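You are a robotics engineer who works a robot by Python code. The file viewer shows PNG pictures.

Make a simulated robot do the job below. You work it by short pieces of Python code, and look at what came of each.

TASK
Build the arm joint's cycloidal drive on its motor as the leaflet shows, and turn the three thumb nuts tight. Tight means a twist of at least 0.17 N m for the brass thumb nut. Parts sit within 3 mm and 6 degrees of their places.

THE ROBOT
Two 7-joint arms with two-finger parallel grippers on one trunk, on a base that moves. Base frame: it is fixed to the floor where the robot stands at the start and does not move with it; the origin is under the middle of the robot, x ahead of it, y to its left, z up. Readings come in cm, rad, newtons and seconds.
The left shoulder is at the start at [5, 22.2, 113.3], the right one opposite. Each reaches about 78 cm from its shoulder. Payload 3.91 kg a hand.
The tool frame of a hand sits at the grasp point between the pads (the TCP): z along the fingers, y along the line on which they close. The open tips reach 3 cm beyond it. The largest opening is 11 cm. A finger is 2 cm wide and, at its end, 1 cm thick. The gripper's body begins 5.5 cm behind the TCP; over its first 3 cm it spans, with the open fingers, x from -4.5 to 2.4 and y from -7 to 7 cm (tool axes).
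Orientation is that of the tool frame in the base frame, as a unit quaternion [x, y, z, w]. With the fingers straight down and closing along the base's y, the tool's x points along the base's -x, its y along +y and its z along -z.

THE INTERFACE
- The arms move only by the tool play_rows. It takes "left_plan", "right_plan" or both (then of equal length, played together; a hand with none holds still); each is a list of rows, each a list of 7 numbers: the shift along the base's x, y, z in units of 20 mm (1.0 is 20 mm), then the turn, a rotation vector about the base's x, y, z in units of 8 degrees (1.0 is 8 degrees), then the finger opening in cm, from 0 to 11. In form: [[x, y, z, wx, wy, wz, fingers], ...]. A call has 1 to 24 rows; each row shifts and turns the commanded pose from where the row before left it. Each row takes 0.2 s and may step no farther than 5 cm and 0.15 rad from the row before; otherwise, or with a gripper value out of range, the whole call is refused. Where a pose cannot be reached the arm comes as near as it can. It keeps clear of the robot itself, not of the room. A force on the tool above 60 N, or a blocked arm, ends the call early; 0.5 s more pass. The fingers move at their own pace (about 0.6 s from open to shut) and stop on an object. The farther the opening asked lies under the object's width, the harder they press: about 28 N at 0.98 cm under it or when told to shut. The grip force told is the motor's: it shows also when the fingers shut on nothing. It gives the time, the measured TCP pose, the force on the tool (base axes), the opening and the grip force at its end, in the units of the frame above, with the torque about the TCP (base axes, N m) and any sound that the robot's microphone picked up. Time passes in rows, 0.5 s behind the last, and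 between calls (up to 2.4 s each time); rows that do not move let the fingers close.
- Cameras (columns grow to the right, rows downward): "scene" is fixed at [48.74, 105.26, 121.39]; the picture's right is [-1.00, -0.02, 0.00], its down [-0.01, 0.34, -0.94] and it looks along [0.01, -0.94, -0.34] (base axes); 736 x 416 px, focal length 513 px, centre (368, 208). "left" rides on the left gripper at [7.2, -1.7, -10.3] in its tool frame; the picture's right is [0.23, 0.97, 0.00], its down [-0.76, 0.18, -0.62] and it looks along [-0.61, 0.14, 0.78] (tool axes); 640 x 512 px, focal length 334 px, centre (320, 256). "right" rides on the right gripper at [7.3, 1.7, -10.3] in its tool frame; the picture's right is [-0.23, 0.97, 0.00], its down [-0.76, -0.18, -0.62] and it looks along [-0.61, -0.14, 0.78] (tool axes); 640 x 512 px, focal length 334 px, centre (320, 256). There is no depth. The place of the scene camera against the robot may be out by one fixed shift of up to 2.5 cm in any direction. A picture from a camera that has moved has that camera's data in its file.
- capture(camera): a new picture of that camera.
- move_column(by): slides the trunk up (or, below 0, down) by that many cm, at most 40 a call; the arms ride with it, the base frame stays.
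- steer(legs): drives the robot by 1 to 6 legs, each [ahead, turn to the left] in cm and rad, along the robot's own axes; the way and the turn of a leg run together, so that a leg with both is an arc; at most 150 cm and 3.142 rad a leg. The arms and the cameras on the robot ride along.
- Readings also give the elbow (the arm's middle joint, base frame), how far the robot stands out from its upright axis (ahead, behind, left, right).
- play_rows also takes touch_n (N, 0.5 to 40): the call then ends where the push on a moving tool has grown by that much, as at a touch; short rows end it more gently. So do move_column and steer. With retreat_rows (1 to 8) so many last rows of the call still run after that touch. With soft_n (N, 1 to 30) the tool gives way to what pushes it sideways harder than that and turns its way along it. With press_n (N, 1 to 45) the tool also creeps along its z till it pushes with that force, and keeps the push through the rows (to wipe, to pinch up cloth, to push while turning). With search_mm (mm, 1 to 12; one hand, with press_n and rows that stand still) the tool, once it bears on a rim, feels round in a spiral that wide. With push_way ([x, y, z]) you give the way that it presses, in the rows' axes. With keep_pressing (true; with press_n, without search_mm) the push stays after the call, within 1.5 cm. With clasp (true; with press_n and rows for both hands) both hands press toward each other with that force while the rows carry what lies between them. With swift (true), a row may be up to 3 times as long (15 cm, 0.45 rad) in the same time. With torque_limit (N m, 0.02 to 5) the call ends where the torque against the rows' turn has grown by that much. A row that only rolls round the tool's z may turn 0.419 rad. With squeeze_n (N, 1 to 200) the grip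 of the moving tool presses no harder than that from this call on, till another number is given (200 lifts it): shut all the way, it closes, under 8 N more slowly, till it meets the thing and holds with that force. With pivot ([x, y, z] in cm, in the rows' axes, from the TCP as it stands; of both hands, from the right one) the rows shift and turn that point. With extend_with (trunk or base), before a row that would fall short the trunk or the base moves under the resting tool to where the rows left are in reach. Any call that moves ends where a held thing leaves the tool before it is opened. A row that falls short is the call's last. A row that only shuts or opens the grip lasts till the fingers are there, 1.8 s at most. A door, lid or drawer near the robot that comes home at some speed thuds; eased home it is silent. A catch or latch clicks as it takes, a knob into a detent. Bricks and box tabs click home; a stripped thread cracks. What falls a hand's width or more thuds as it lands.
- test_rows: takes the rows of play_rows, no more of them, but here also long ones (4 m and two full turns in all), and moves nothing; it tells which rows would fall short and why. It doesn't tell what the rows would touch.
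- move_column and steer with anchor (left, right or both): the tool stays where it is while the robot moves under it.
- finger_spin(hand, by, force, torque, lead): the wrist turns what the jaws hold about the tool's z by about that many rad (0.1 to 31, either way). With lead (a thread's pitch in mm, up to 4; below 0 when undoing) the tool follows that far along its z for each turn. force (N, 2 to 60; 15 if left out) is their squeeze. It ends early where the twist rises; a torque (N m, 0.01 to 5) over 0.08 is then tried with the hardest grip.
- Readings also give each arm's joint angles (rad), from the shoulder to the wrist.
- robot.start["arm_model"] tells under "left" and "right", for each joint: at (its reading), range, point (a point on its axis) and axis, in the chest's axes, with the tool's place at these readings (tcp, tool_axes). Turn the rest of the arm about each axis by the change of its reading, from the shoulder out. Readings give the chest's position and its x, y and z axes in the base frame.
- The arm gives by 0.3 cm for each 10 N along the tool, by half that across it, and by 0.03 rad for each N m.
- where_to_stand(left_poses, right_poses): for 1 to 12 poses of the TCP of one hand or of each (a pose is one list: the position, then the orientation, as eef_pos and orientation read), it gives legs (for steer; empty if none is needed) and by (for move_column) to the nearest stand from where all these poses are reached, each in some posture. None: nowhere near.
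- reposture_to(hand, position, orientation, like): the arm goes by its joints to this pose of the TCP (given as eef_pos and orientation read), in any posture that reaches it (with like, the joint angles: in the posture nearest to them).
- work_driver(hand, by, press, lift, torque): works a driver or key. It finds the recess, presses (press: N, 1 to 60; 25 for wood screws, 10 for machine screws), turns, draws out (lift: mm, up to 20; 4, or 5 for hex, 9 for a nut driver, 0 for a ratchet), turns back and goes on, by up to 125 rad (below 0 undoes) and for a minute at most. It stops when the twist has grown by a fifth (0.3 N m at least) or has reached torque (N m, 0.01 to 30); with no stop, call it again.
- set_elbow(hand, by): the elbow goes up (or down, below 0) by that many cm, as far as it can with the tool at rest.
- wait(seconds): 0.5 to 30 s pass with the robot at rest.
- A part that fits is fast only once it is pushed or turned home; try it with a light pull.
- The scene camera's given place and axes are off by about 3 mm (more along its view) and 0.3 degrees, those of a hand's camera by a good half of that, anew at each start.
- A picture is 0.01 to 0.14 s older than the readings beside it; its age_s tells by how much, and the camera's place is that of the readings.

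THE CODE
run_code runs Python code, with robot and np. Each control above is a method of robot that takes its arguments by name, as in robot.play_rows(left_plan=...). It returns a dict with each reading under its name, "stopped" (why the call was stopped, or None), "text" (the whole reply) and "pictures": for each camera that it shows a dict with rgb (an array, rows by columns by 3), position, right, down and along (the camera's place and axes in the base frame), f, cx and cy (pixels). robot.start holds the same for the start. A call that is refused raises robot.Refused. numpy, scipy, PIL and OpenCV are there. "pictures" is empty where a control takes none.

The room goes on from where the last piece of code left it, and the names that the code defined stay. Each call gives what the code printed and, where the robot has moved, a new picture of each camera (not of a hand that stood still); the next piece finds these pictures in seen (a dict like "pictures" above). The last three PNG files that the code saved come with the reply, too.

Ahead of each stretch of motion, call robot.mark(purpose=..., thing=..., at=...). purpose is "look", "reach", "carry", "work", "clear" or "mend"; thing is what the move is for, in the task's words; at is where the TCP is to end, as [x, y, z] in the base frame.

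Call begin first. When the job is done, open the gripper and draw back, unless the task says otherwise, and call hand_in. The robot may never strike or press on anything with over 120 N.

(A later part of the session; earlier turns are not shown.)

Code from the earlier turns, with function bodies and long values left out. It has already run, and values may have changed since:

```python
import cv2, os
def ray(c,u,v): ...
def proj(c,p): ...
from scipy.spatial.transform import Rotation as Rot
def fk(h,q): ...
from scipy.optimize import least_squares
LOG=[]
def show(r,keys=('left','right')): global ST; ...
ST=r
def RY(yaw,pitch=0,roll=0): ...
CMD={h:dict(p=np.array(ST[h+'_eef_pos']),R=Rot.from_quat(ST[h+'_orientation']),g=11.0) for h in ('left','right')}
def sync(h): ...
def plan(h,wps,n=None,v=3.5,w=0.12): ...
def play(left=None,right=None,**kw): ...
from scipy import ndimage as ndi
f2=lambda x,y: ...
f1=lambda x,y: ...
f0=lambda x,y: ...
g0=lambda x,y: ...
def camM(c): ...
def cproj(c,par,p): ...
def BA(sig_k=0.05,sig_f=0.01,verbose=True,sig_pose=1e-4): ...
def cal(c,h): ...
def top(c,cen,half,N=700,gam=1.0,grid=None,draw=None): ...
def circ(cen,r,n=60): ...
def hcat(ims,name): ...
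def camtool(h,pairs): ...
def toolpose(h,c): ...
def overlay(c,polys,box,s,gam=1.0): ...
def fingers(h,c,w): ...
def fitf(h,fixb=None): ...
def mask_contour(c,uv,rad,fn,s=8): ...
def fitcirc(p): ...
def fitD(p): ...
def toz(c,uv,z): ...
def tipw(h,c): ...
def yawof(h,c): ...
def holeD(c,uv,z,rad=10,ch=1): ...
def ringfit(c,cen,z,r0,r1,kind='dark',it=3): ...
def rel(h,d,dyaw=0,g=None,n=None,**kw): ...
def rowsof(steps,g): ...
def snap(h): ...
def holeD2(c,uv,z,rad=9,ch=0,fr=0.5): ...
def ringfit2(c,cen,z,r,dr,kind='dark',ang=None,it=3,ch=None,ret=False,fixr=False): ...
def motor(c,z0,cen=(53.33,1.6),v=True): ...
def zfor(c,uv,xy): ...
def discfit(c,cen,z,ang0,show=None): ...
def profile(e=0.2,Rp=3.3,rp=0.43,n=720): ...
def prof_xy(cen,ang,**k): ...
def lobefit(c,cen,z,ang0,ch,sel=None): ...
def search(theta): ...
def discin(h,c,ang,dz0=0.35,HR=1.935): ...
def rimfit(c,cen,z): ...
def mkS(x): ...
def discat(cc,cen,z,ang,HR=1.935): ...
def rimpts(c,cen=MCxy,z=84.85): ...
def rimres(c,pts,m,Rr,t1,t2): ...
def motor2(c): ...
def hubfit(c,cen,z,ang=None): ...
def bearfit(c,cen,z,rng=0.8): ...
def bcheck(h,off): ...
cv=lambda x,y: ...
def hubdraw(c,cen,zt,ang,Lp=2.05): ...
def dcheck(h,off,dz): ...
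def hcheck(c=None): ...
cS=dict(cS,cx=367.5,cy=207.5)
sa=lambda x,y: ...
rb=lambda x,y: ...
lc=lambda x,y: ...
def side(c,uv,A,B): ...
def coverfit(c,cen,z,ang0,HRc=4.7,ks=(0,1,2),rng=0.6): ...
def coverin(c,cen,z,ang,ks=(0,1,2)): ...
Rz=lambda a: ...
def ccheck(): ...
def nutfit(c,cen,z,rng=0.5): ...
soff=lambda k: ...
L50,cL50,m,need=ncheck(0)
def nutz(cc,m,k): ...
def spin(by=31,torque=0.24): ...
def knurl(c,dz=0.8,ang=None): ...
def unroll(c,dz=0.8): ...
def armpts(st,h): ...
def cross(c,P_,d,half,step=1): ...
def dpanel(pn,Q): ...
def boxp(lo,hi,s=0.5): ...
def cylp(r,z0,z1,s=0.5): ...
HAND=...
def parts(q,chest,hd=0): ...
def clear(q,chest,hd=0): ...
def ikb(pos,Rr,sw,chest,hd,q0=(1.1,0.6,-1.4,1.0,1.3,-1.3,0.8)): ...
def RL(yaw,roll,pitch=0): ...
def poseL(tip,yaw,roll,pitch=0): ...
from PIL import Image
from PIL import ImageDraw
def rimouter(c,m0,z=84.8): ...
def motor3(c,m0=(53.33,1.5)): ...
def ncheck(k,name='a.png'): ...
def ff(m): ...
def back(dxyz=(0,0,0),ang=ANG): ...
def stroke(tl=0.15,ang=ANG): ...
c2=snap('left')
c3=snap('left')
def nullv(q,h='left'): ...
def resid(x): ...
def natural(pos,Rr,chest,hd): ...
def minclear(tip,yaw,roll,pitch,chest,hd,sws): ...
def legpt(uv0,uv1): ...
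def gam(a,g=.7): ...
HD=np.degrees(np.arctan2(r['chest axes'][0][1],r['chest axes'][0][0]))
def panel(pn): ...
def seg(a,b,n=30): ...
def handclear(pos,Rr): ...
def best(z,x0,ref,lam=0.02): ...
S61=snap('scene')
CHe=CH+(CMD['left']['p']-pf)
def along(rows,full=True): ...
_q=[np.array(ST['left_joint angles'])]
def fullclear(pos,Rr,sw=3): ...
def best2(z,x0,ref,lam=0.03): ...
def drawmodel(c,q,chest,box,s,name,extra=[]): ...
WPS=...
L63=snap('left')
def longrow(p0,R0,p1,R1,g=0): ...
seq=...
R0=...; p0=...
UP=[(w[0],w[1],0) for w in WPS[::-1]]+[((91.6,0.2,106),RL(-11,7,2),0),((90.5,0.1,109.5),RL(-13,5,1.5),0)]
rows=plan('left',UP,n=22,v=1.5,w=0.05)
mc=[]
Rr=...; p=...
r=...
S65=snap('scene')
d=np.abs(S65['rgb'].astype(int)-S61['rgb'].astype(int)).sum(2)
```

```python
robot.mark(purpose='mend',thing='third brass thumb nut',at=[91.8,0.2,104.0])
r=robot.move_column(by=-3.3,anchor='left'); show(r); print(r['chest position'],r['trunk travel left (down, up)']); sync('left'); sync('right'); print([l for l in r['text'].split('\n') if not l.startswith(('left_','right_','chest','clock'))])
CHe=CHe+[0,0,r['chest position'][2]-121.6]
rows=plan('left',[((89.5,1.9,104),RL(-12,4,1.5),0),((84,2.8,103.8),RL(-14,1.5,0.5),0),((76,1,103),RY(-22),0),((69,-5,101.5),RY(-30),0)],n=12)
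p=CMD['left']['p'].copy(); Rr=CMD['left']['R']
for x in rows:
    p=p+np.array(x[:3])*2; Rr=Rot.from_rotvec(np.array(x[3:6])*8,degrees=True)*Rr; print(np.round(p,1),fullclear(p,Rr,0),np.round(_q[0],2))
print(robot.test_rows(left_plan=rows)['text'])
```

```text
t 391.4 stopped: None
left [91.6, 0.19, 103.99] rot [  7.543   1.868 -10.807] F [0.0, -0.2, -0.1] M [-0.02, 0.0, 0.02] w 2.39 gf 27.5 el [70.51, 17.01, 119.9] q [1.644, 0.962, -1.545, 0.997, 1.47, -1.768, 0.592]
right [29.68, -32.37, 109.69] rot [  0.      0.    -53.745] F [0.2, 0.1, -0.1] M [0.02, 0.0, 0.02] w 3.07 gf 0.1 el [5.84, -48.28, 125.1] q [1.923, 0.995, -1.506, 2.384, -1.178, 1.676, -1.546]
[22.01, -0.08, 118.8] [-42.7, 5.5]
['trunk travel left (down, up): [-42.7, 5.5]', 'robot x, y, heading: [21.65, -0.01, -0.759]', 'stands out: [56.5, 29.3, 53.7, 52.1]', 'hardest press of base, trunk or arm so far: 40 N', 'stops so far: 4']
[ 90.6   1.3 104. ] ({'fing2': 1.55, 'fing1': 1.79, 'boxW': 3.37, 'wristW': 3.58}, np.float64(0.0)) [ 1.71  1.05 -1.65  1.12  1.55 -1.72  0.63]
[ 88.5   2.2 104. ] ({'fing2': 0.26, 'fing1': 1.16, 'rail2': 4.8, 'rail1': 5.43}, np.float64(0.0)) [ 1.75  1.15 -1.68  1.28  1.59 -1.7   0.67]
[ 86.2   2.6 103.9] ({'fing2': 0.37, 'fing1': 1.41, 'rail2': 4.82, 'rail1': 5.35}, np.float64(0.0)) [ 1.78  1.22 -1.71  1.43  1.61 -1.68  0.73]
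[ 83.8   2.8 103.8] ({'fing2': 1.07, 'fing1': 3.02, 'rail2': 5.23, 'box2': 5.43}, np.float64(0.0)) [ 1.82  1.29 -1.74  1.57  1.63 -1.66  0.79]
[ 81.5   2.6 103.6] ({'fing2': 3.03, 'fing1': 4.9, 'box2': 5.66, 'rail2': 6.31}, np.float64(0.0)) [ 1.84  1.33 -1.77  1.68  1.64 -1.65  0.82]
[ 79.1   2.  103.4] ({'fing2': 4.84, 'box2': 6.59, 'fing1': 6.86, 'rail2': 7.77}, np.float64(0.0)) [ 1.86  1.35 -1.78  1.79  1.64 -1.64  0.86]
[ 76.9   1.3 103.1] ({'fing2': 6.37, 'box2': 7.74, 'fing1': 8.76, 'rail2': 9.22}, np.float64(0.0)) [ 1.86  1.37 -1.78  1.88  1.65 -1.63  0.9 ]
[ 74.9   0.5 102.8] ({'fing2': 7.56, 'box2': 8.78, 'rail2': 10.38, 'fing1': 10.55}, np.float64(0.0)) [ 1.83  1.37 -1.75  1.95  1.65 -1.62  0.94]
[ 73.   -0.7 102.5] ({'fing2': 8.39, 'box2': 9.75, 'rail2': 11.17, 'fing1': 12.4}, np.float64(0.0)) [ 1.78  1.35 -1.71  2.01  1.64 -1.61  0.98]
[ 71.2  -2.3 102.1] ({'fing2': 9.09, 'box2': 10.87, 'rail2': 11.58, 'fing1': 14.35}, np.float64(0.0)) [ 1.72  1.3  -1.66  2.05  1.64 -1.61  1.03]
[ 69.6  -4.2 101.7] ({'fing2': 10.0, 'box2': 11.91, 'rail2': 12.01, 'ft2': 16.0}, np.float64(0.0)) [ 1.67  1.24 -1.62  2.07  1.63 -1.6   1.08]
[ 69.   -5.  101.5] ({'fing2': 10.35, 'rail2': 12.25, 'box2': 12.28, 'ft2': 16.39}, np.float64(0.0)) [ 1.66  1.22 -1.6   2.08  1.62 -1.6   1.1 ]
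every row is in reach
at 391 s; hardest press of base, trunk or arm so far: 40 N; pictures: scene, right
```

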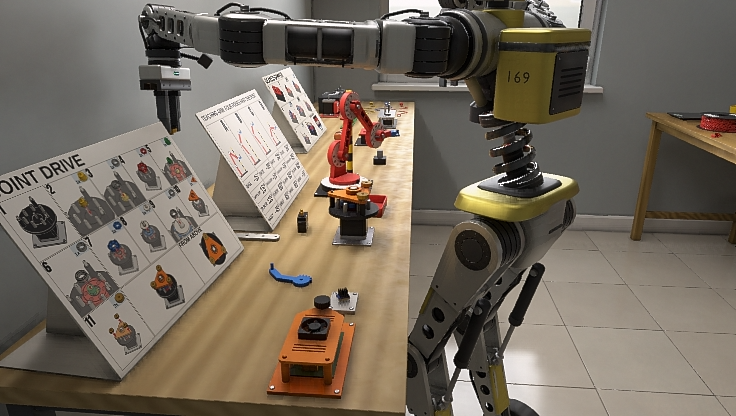

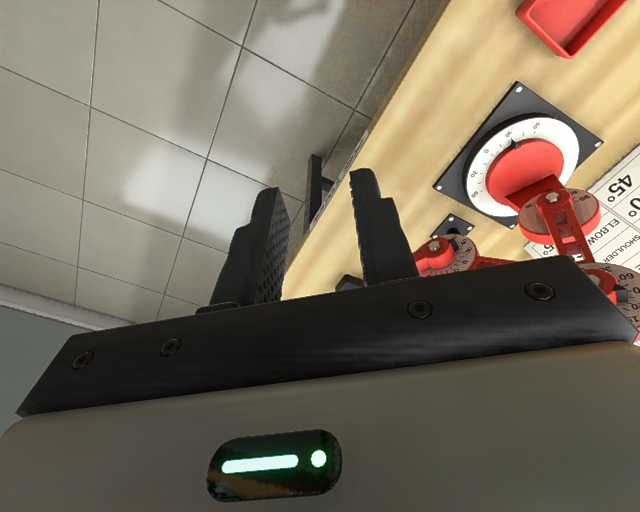

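```python
robot.mark(purpose='carry',thing='third brass thumb nut',at=[58.05,1.25,92.1])
f0=HAND['fing'].copy(); HAND['fing']=f0*[1,2.9/3.7,1]
rows=plan('left',[((90.4,1.9,104),RL(-12,5,1.5),0),((87,2.9,103.9),RL(-14,2.5,1),0),((82,3.0,103.6),RL(-18,1,0),0),((75,0.3,102.6),RY(-25),0),((69,-6,101),RY(-32),0)],n=14)
p=CMD['left']['p'].copy(); Rr=CMD['left']['R']; mc=[]
for x in rows:
    p=p+np.array(x[:3])*2; Rr=Rot.from_rotvec(np.array(x[3:6])*8,degrees=True)*Rr; mc.append(list(fullclear(p,Rr,0)[0].items())[0])
print(mc)
if min(v for k,v in mc)>1.2:
    r=play(left=rows); print(r['chest position'])
    if not r['stopped']:
        r=robot.steer(legs=[[0,0.495]]); show(r); print(r['robot x, y, heading'],r['chest position']); sync('left'); sync('right'); print(r['text'].split('\n')[-3:])
    L66=snap('left'); cL66=cal(L66,'L'); overlay(cL66,[],(260,150,380,260),8,.8).save('a.png')
```

```text
[('fing2', 2.07), ('fing2', 1.42), ('fing2', 1.42), ('fing2', 1.43), ('fing2', 2.09), ('fing2', 3.55), ('fing2', 5.01), ('fing2', 6.21), ('fing2', 7.12), ('fing2', 7.78), ('fing2', 8.47), ('fing2', 9.3), ('fing2', 10.03), ('fing2', 10.28)]
t 394.5 stopped: None
left [69.16, -6.03, 100.98] rot [  0.079   0.142 -31.906] F [0.1, 0.2, -1.2] M [-0.01, -0.01, 0.0] w 2.39 gf 28.2 el [68.83, 22.69, 118.2] q [1.491, 1.175, -1.45, 2.047, 1.567, -1.628, 1.077]
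["left joints allow a turn about the tool's z of: [4.014, -1.92]", 'hardest press of base, trunk or arm so far: 40 N', 'stops so far: 4']
[21.91, -0.04, 119.15]
t 396.5 stopped: None
left [66.45, 16.93, 100.8] rot [-0.008  0.229 -3.784] F [-0.5, -0.2, 0.5] M [-0.02, 0.01, 0.02] w 2.39 gf 28.3 el [52.88, 42.01, 118.36] q [1.491, 1.175, -1.45, 2.047, 1.567, -1.628, 1.075]
right [44.15, -25.0, 109.66] rot [  0.      0.    -25.766] F [-0.4, -0.3, 0.7] M [-0.03, 0.0, -0.02] w 3.07 gf 0.1 el [30.43, -50.02, 124.87] q [1.911, 0.997, -1.515, 2.391, -1.196, 1.665, -1.545]
[21.89, 0.06, -0.271] [21.92, -0.03, 119.15]
['chest axes: [[0.9635, -0.2678, -0.0001], [0.2678, 0.9635, -0.0001], [0.0001, 0.0001, 1.0]]', 'hardest press of base, trunk or arm so far: 40 N', 'stops so far: 4']
at 397 s; hardest press of base, trunk or arm so far: 40 N; pictures: scene, right, left, a.png
```

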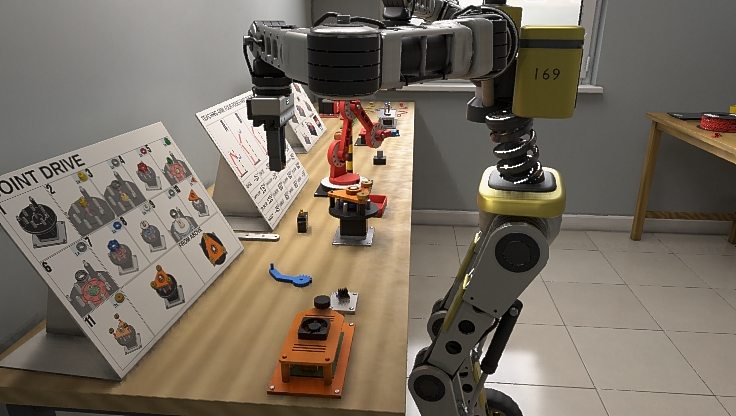

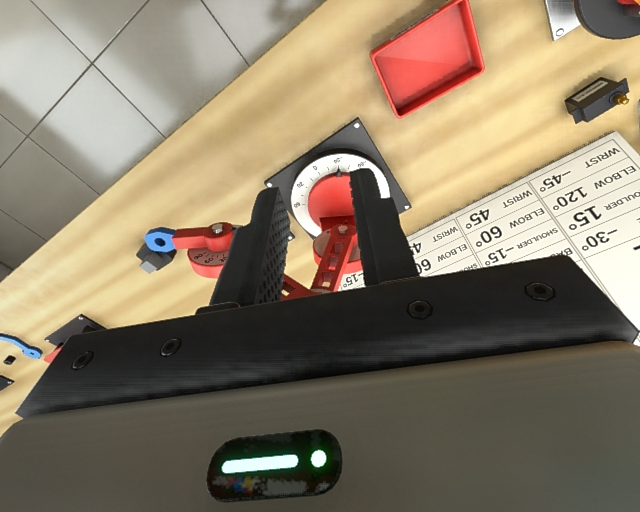

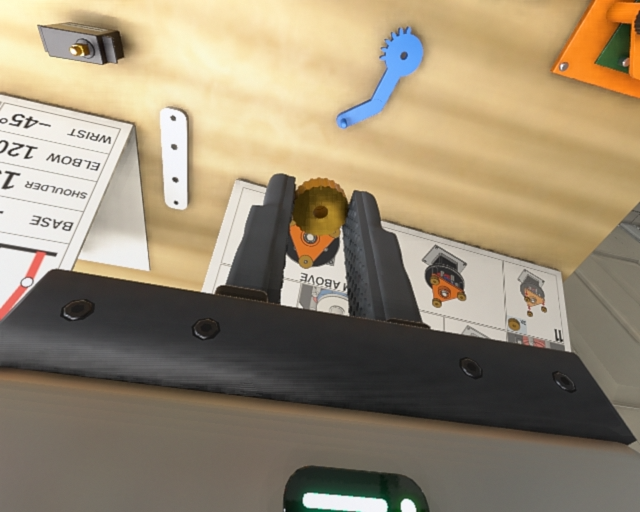

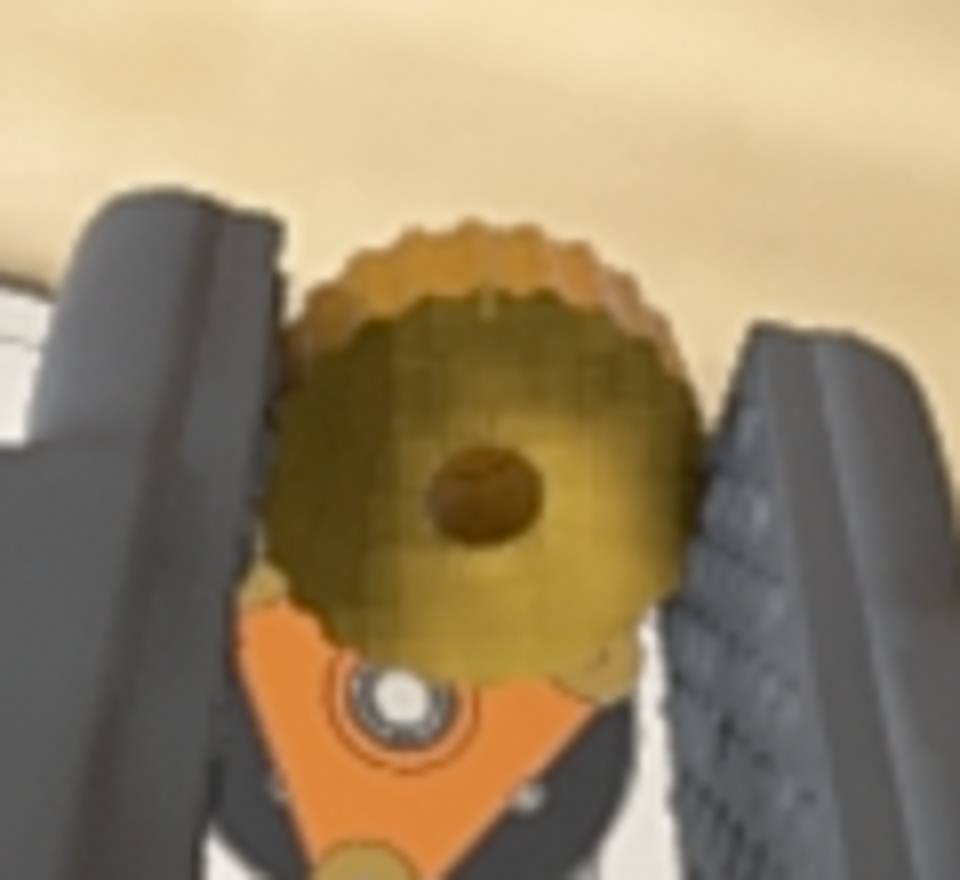

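```python
def tooledges(c):
    cc=cal(c,'L'); p,Rm=toolpose('left',c); return cc,p,Rm
def nutpose(cs,x0=(0,-.08,2.2,0,0),H=0.78,show_=None,fixH=True):
    """nut's top centre and tilt in the tool frame from its rims"""
    cc,p,Rm=tooledges(cs[0]); img=np.mean([k['rgb'].astype(np.float32) for k in cs],0)
    def ring(x,r,h,t):
        A=Rot.from_euler('xy',x[3:5],degrees=True).as_matrix(); Q=np.stack([r*np.cos(t),r*np.sin(t),np.full(np.broadcast(r,t).shape,h)],-1)@A.T+x[:3]; return proj(cc,Q@Rm.T+p)
    x=np.array(x0,float); arcs=[(1.17,0,np.radians(np.arange(-62,63,2.)),.14),(1.17,H,np.radians(np.arange(-48,49,2.)),.14),(1.17,0,np.radians(np.arange(125,236,2.)),.14),(.315,0,np.radians(np.arange(0,360,8.)),.1)]
    for it in range(3):
        E=[]
        for r0,h,t,dr in arcs:
            rr=np.linspace(r0-dr,r0+dr,41); uv=ring(x,rr[None,:],h,t[:,None]).astype(np.float32)
            w=cv2.remap(img,uv[...,0],uv[...,1],cv2.INTER_CUBIC); g=np.linalg.norm(np.gradient(ndi.gaussian_filter1d(w,1.5,axis=1),axis=1),axis=2); i=g.argmax(1); ok=(i>1)&(i<39)
            E.append(uv[np.arange(len(t)),i][ok])
        def f(y):
            A=Rot.from_euler('xy',y[3:5],degrees=True).as_matrix(); o=A.T@(Rm.T@(cc['position']-p)-y[:3]); out=[]
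            for (r0,h,t,dr),e in zip(arcs,E):
                D=np.array([ray(cc,u,v)[1] if isinstance(ray(cc,u,v),tuple) else ray(cc,u,v) for u,v in e])@Rm@A; hh=0 if h==0 else (H if fixH else y[6]); Q=o+D*((hh-o[2])/D[:,2])[:,None]
                out.append(np.hypot(Q[:,0],Q[:,1])-(y[5] if r0<.5 else r0))
            return np.r_[np.concatenate(out),1e-3*(y[6]-H)]
        s=least_squares(f,np.r_[x,.315,H],loss='soft_l1',f_scale=.04); x=s.x[:5]
    if show_:
        im=overlay(dict(cc,rgb=img.astype(np.uint8)),[],(280,165,360,245),12,.8); d=ImageDraw.Draw(im); t=np.radians(np.arange(0,361,5.))
        for r0,h in ((1.17,0),(1.17,s.x[6]),(.315,0)): d.line([tuple(q_) for q_ in (ring(x,r0,h,t)+.5-(280,165))*12],fill='magenta')
        for e in E:
            for u,v in (e+.5-(280,165))*12: d.ellipse([u-2,v-2,u+2,v+2],outline='cyan')
        im.save(show_)
    return np.round(s.x,3)
cs=[snap('left') for i in range(4)]
print('nut3 now',nutpose(cs,show_='a.png'),nutpose(cs,fixH=False))
print('nut3 at grasp',nutpose([L63]),nutpose([L63],fixH=False))
for nm in ('L49','L50','L51','L52','La'):
    try: print(nm,nutpose([globals()[nm]]),nutpose([globals()[nm]],fixH=False))
    except Exception as e: print(nm,e)
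nutpose([L50],show_='b.png')
```

```text
nut3 now [ 0.288 -0.139  1.659  5.78  -3.487  0.301  0.78 ] [ 0.345 -0.154  1.558  5.624 -2.438  0.3    0.722]
nut3 at grasp [ 0.325 -0.141  1.632  8.044 -4.21   0.303  0.78 ] [ 0.421 -0.168  1.465  8.777 -2.527  0.301  0.685]
L49 [ 0.439 -0.203  1.482  2.075  0.677  0.288  0.78 ] [ 0.598 -0.245  1.206  2.42   3.171  0.286  0.687]
L50 [ 0.349 -0.193  1.632  0.523  1.509  0.305  0.78 ] [ 0.585 -0.256  1.221 -0.65   5.304  0.301  0.652]
L51 [ 0.237 -0.215  1.744  1.184  0.594  0.306  0.78 ] [ 0.271 -0.224  1.684  0.964  1.156  0.306  0.758]
L52 [ 0.484 -0.239  1.297 -0.445  2.785  0.285  0.78 ] [ 0.294 -0.192  1.626 -0.534 -0.557  0.288  0.961]
La [ 0.493 -0.253  1.271 -1.002  3.52   0.286  0.78 ] [ 0.168 -0.181  1.831 -2.588 -1.514  0.291  1.048]
at 397 s; hardest press of base, trunk or arm so far: 40 N; pictures: a.png, b.png
```

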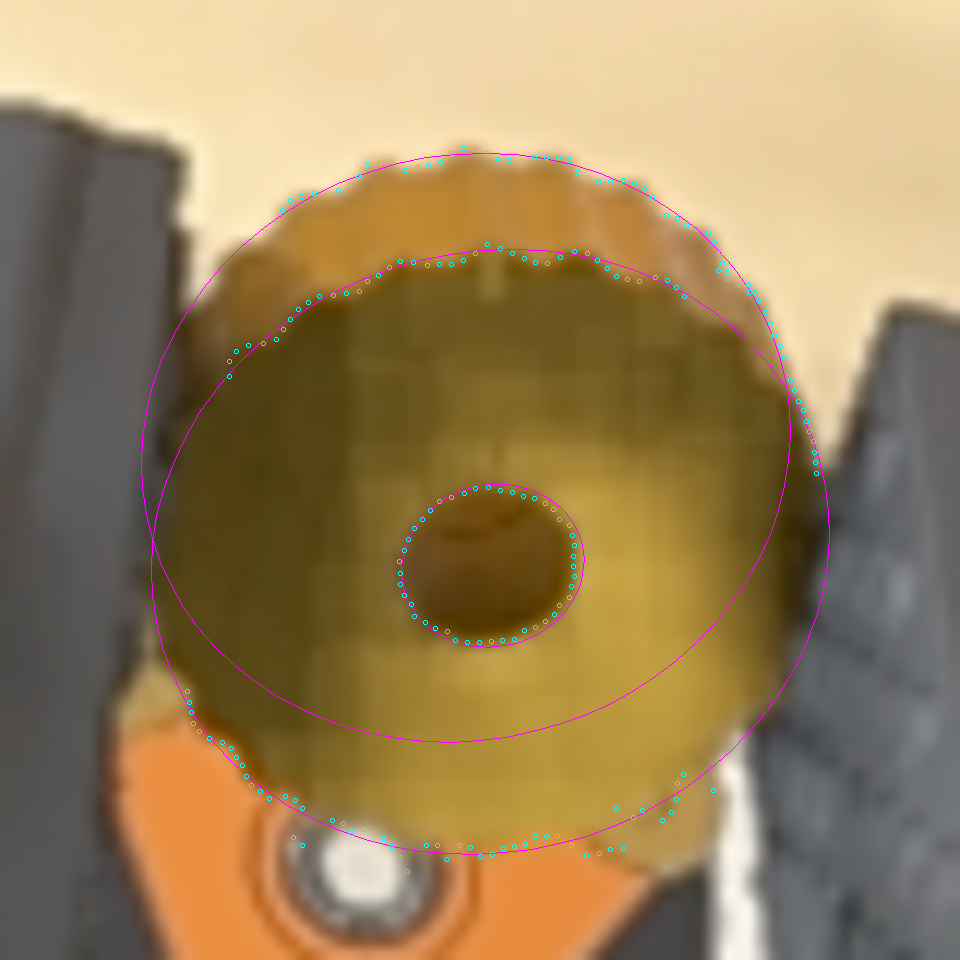

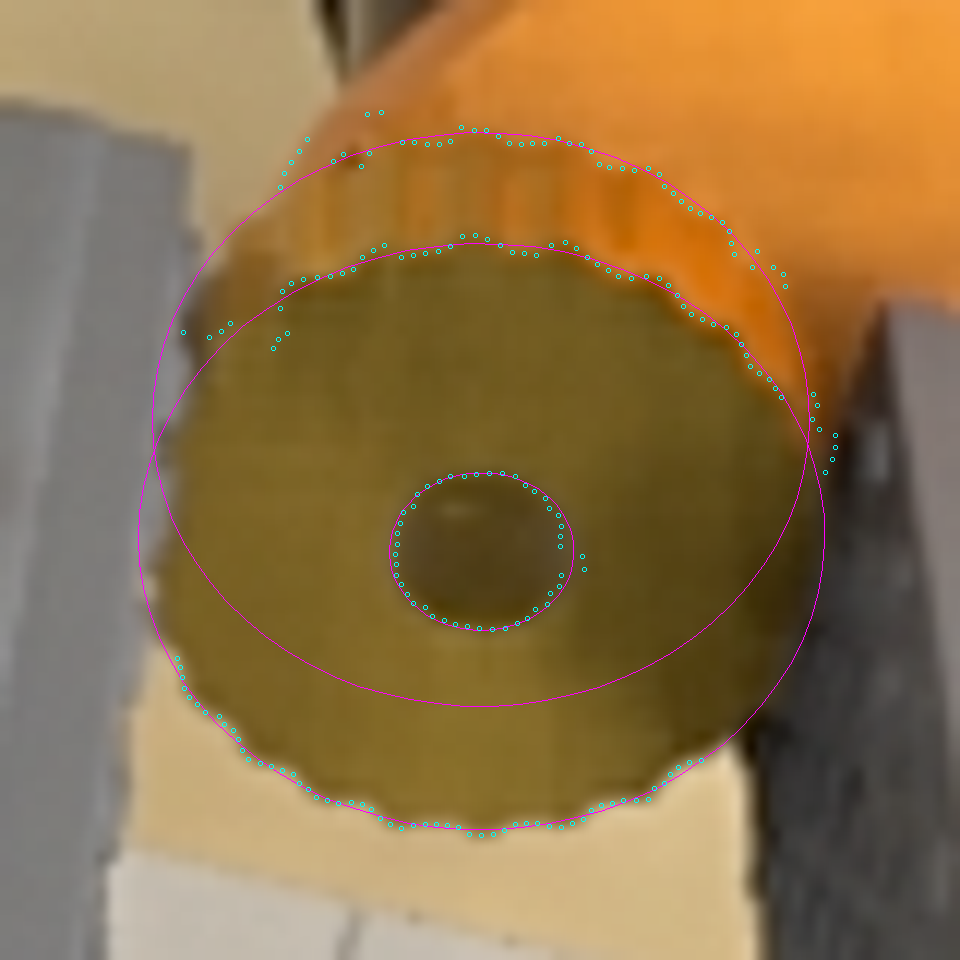

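```python
HAND['fing']=f0
RS=RL(0,5.9,2.6); tgt=np.r_[58.03,1.25,85.05+5.4]-RS.apply([0,-0.05,2.2]); print(tgt)
rows=plan('left',[((60.5,6,97.5),RL(-1,4,1.8),0),((tgt[0]+.15,tgt[1]+.3,94.3),RS,0),(tgt,RS,0)],n=11)
r=play(left=rows+[[0]*7])
c,cc,m,need=ncheck(2); print(nutz(cc,m,0),nutz(cc,m,1))
```

```text
[58.13   1.074 92.641]
t 399.4 stopped: None
left [58.06, 1.17, 92.81] rot [5.731 2.294 0.   ] F [-0.1, -0.3, -0.1] M [-0.01, 0.04, 0.02] w 2.39 gf 27.9 el [60.84, 28.18, 113.26] q [1.351, 0.6, -1.583, 2.035, 1.4, -1.627, 1.71]
["left joints allow a turn about the tool's z of: [4.712, -1.222]", 'hardest press of base, trunk or arm so far: 40 N', 'stops so far: 4']
motor [53.305  1.561 85.205] 28 m2 [53.297  1.563 85.217] nut [ 57.94    1.348   0.302 141.   ] need [ 0.052 -0.124] nut top above plate 5.458 yaw [5.833 2.221 0.076]
(array([ 0.033, -0.001,  4.402]), array([ 51.284,   5.734,   0.317, 137.   ])) (array([  0.079,  -0.043, -17.877]), array([51.01 , -1.901,  0.32 ,  0.   ]))
at 399 s; hardest press of base, trunk or arm so far: 40 N; pictures: scene, left, a.png
```

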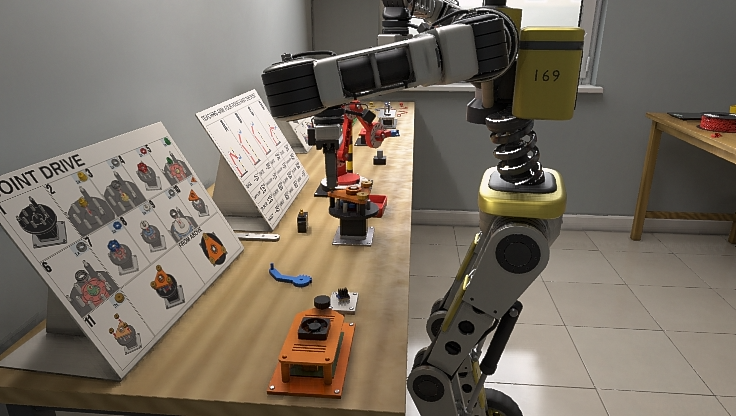

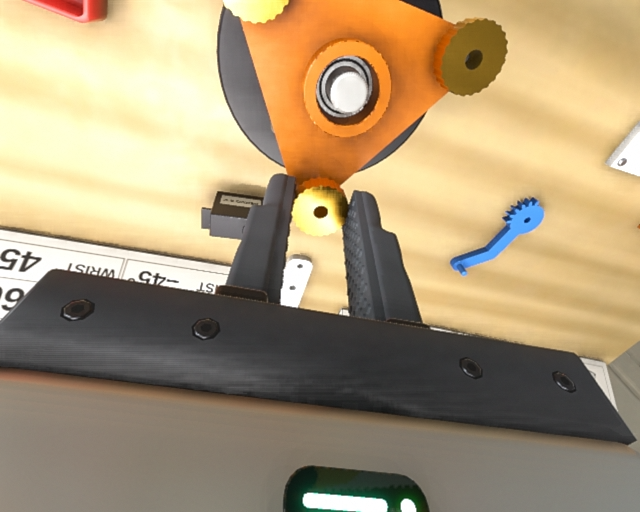

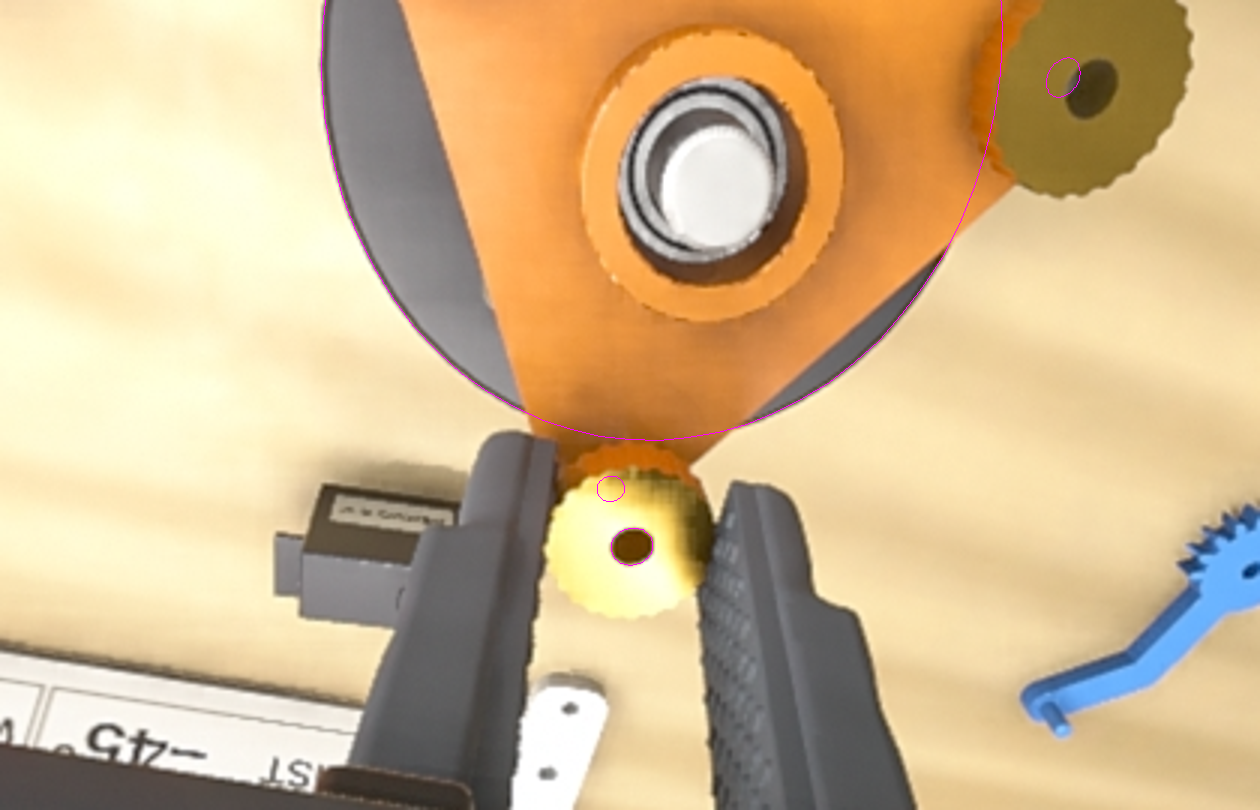

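```python
ims=[]
for k_ in (c2,c3):
    ck=cal(k_,'L'); mk,pk,_=motor3(ck); P=np.r_[mk[:2]+soff(2),mk[2]+3.58]; u,v=np.round(proj(ck,P)).astype(int); print(mk,len(pk))
    ims.append(overlay(ck,[np.c_[circ(P,.25),np.full(60,P[2])],np.c_[circ(P,.33),np.full(60,mk[2]+3.1)]],(u-22,v-22,u+22,v+22),14,.9))
hcat(ims,'a.png')
```

```text
[53.631  1.68  85.008] 56
[53.666  1.619 84.668] 66
at 399 s; hardest press of base, trunk or arm so far: 40 N; pictures: a.png
```

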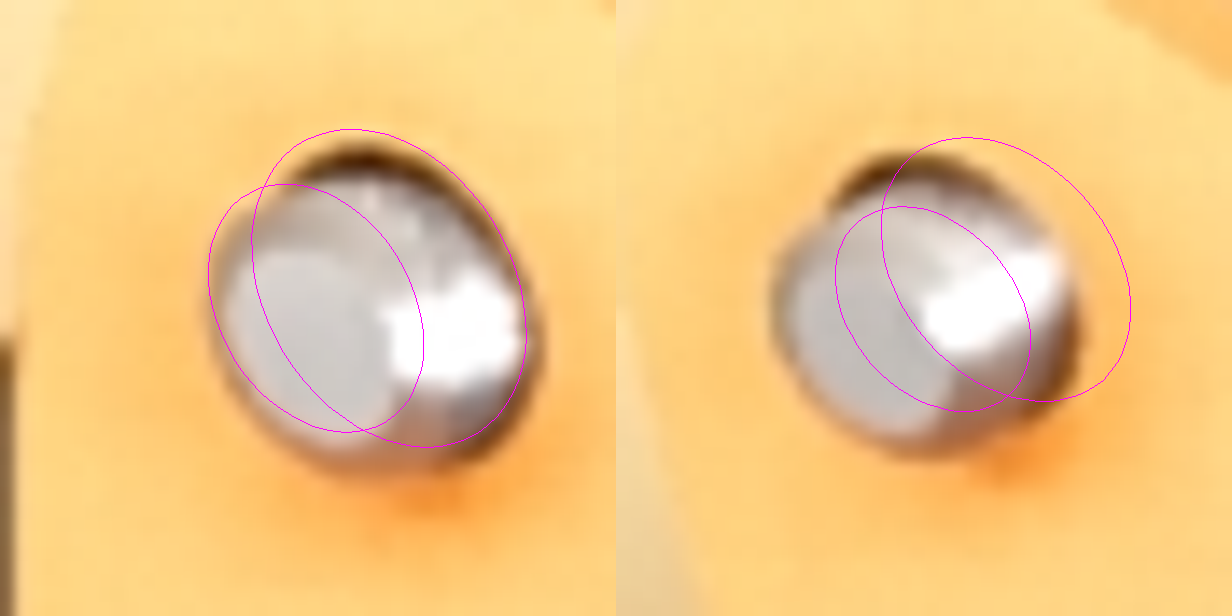

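```python
r=play(left=rowsof([(0.02,-0.05,-0.2),(0,0,-0.1),(0,0,0)],0))
for i in range(2): c,cc,m,need=ncheck(2)
print(nutz(cc,m,0))
```

```text
t 400.0 stopped: None
left [57.98, 1.16, 92.44] rot [5.731 2.294 0.   ] F [-0.2, -1.0, 1.1] M [0.0, -0.01, 0.0] w 2.39 gf 27.8 el [61.04, 27.73, 113.26] q [1.346, 0.599, -1.587, 2.032, 1.393, -1.621, 1.709]
["left joints allow a turn about the tool's z of: [4.712, -1.222]", 'hardest press of base, trunk or arm so far: 40 N', 'stops so far: 4']
motor [53.274  1.574 85.158] 28 m2 [53.276  1.577 85.149] nut [ 57.916   1.286   0.303 141.   ] need [ 0.046 -0.048] nut top above plate 5.234 yaw [5.776 2.289 0.075]
motor [53.27   1.575 85.159] 24 m2 [53.269  1.577 85.155] nut [ 57.915   1.286   0.302 141.   ] need [ 0.043 -0.047] nut top above plate 5.233 yaw [5.776 2.289 0.075]
(array([ 0.043, -0.001,  4.417]), array([ 51.26 ,   5.755,   0.317, 142.   ]))
at 400 s; hardest press of base, trunk or arm so far: 40 N; pictures: scene, a.png
```

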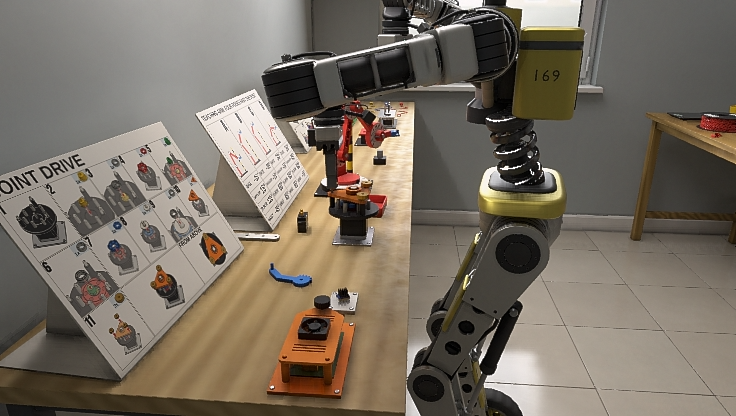

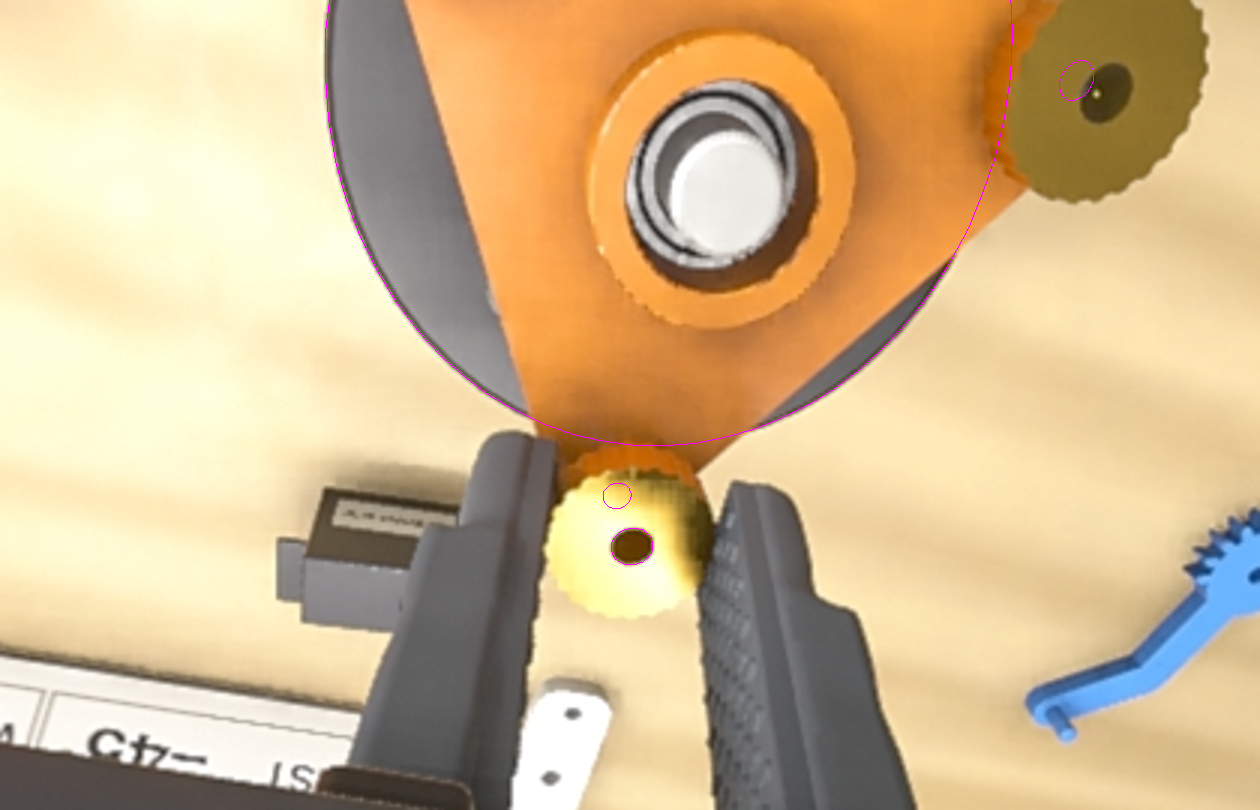

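```python
r=play(left=rowsof([(0.04,-0.04,0),(0,0,0),(0,0,0),(0,0,0),(0,0,0),(0,0,0)],0),press_n=4,push_way=[0,0,-1])
c,cc,m,need=ncheck(2); print(nutz(cc,m,2),nutz(cc,m,0)); print(nutpose([c,snap('left')]))
```

```text
t 401.4 stopped: None
left [58.23, 1.07, 92.03] rot [ 5.616  2.294 -0.002] F [-0.7, -1.3, 4.0] M [-0.02, 0.01, 0.04] w 2.39 gf 28.4 el [60.62, 27.67, 112.94] q [1.337, 0.597, -1.592, 2.023, 1.382, -1.613, 1.703]
["left joints allow a turn about the tool's z of: [4.712, -1.222]", 'hardest press of base, trunk or arm so far: 40 N', 'stops so far: 4']
motor [53.451  1.554 85.167] 36 m2 [53.463  1.552 85.145] nut [ 58.181   1.207   0.3   144.   ] need [-0.042  0.011] nut top above plate 4.792 yaw [5.53  2.204 0.054]
(array([ 0.011, -0.025,  4.854]), array([ 58.342,   1.275,   0.307, 142.   ])) (array([ 0.042, -0.   ,  4.425]), array([ 51.44 ,   5.738,   0.316, 142.   ]))
[ 0.287 -0.157  1.657  4.932 -2.388  0.287  0.78 ]
at 401 s; hardest press of base, trunk or arm so far: 40 N; pictures: scene, left, a.png
```

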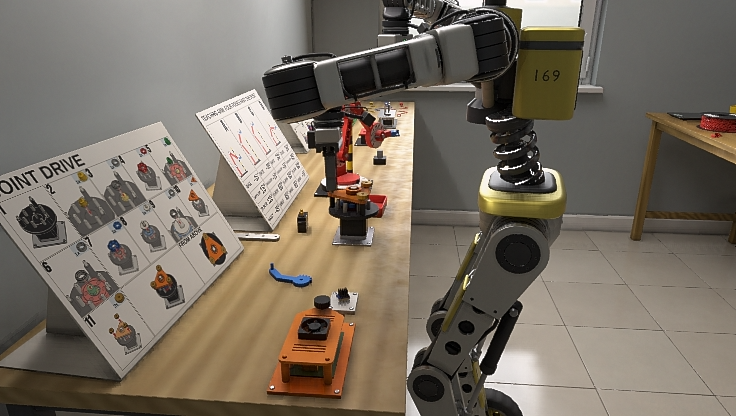

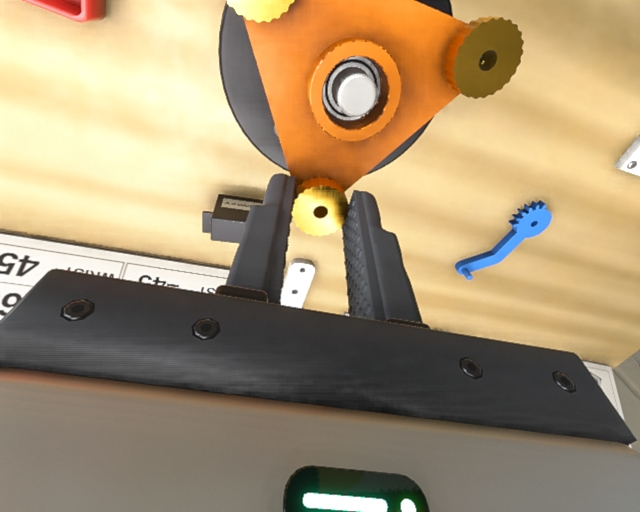

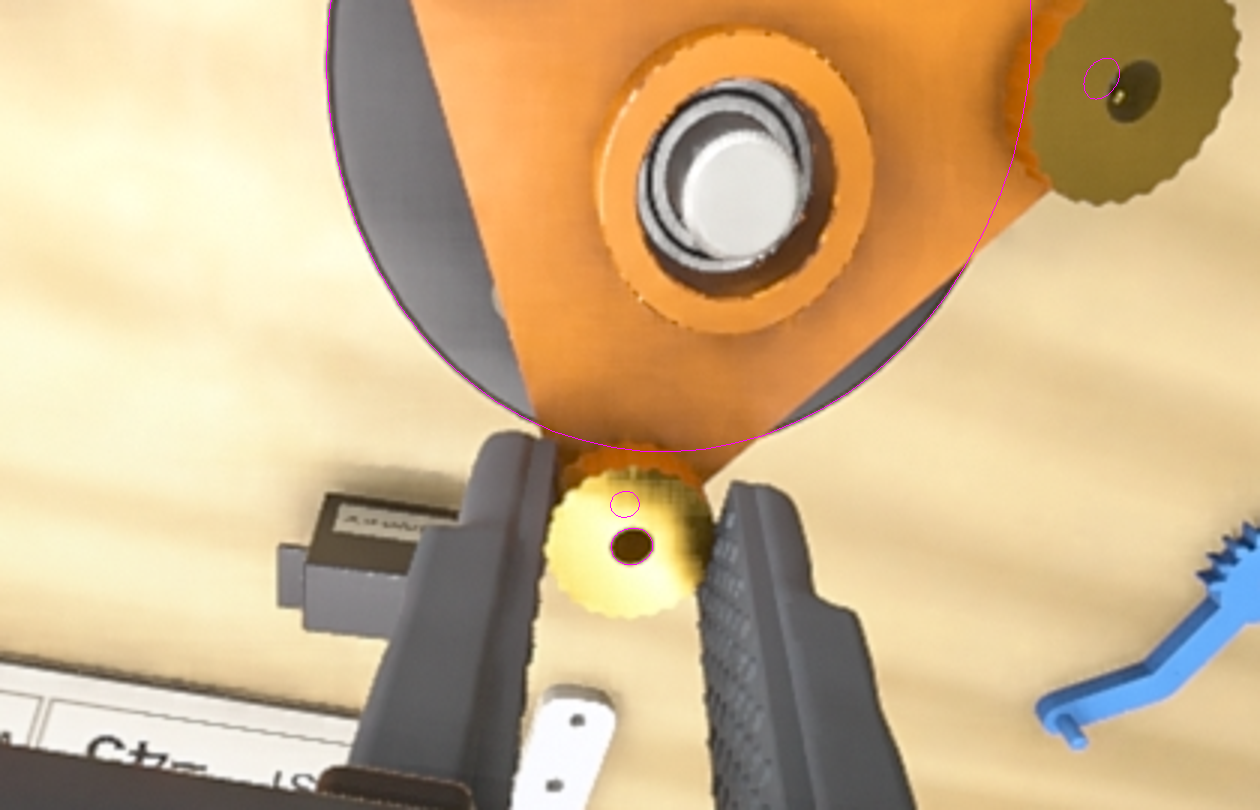

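```python
robot.mark(purpose='work',thing='third brass thumb nut',at=[58.08,1.25,91.6])
piv=Rot.from_quat(ST['left_orientation']).apply([0,0,2.55]); print(piv)
r=play(left=[[0,0,0,0,0,-a/8,0] for a in [4,7]+[8.4]*19+[6,3.4]],press_n=4,push_way=[0,0,-1],pivot=[float(x) for x in piv],torque_limit=0.15)
c=snap('left'); cc=cal(c,'L'); m,p,f=motor3(cc); print(m,len(p),motor2(cc),nutz(cc,m,2),'tip',tipw('left',c),m[:2]+soff(2)); print(nutpose([c,snap('left')]))
overlay(cc,[np.c_[circ(m,5.468),np.full(60,m[2]-.3)]]+[np.c_[circ(m[:2]+soff(j),rr),np.full(60,m[2]+4.75)] for j in (2,) for rr in (.31,1.23)],(190,100,450,310),5,.7).save('a.png')
```

```text
[-0.102  0.25  -2.536]
t 406.4 stopped: None
left [58.06, 1.5, 91.99] rot [   5.619    2.517 -179.876] F [2.3, 0.4, 3.0] M [0.06, -0.08, 0.02] w 2.37 gf 28.4 el [60.07, 31.46, 116.86] q [1.491, 0.731, -1.787, 2.18, 1.302, -1.297, -1.382]
["left joints allow a turn about the tool's z of: [1.571, -4.538]", 'hardest press of base, trunk or arm so far: 40 N', 'stops so far: 4']
[53.798  1.739 85.507] 60 [53.817  1.741 85.464] (array([-0.063,  0.143,  4.773]), array([ 58.277,   1.482,   0.308, 144.   ])) tip [58.219  1.368 89.045] [58.486  1.403]
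[ 0.385 -0.173  1.48   6.608 -0.79   0.299  0.78 ]
at 406 s; hardest press of base, trunk or arm so far: 40 N; pictures: scene, left, a.png
```

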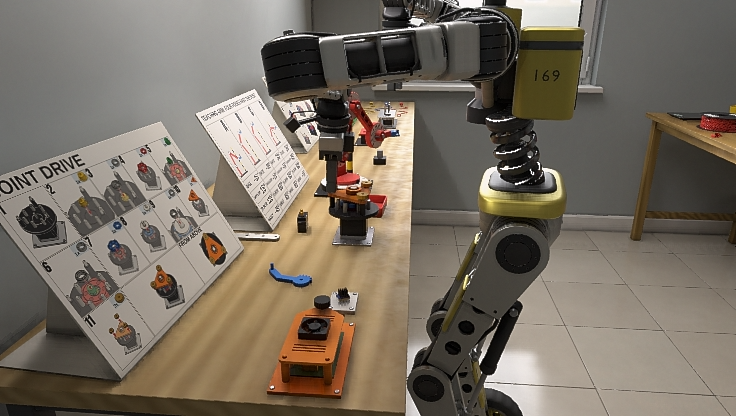

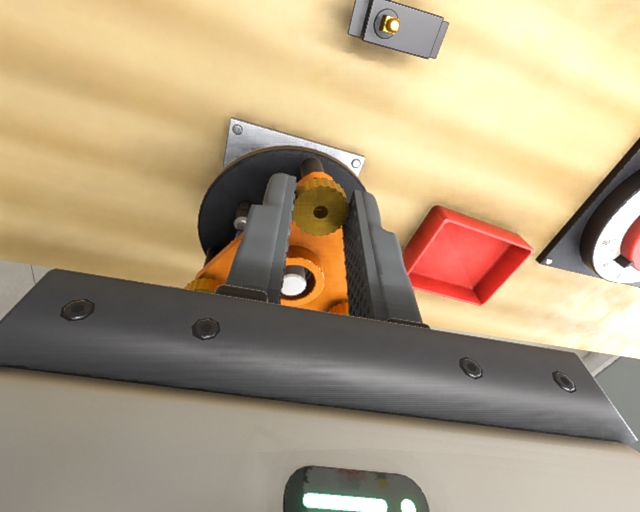

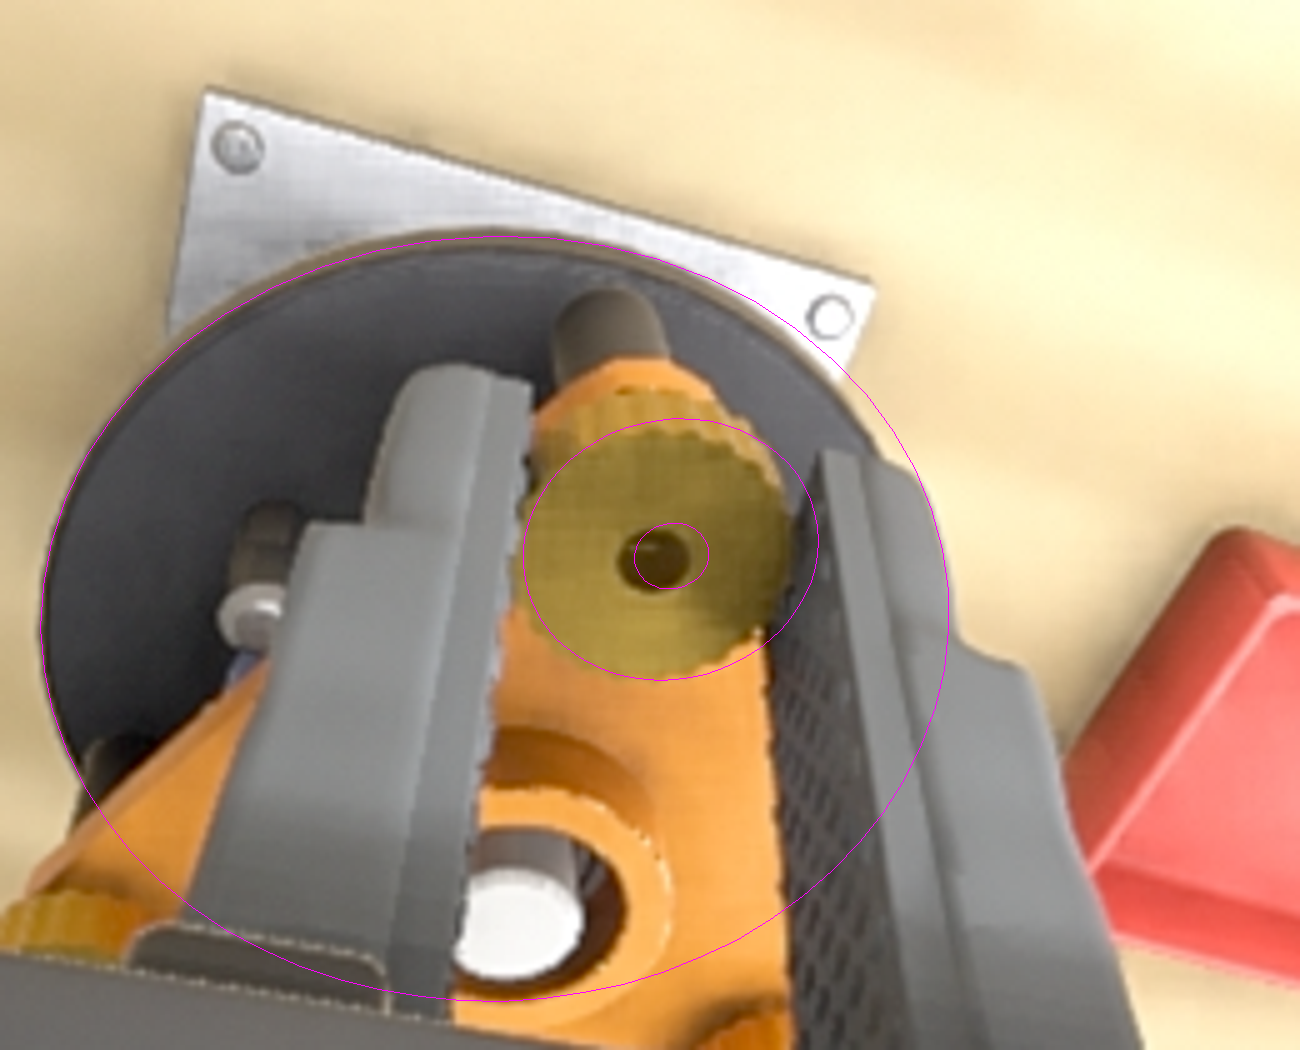

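```python
Rn=Rot.from_quat(ST['left_orientation']); lev=(RY(-180)*Rn.inv()).as_rotvec(degrees=True)/8; pv=Rn.apply([0,0,2.55]); print(lev*8,pv)
AB=[12,20,22,22,22,22,22,22,22,14,10]
rows=[[0,0,0.05,0,0,0,3.3],[float(pv[0]/2+0.01),float(pv[1]/2),0.0,*[float(x) for x in lev],3.3]]+[[0,0,0,0,0,a/8,3.3] for a in AB]+[[0]*7]
r=play(left=rows)
c=snap('left'); cc=cal(c,'L'); m,p,f=motor3(cc); tp=tipw('left',c); print(m,len(p),motor2(cc),nutz(cc,m,2),'tip',tp,tp[2]-m[2],m[:2]+soff(2)); print(nutpose([c,snap('left')]))
overlay(cc,[np.c_[circ(m,5.468),np.full(60,m[2]-.3)]]+[np.c_[circ(m[:2]+soff(j),rr),np.full(60,m[2]+4.75)] for j in (2,) for rr in (.31,1.23)],(190,30,450,270),5,.7).save('a.png')
```

```text
[5.615 2.521 0.   ] [ 0.112 -0.249 -2.535]
t 409.8 stopped: None
left [58.08, 1.37, 92.04] rot [ 0.472 -0.008 30.128] F [-0.2, -1.2, -0.5] M [-0.01, -0.01, -0.01] w 2.37 gf 28.0 el [59.79, 30.03, 112.07] q [1.285, 0.667, -1.546, 2.094, 1.304, -1.557, 2.224]
["left joints allow a turn about the tool's z of: [5.236, -0.873]", 'hardest press of base, trunk or arm so far: 40 N', 'stops so far: 4']
[53.343  1.529 85.256] 56 [53.344  1.53  85.252] (array([ 0.012, -0.012,  4.787]), array([ 58.168,   1.299,   0.319, 144.   ])) tip [58.085  1.251 89.148] 3.891484342886642 [58.031  1.193]
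[ 0.363 -0.193  1.52   2.36   0.457  0.301  0.78 ]
at 410 s; hardest press of base, trunk or arm so far: 40 N; pictures: scene, left, a.png
```

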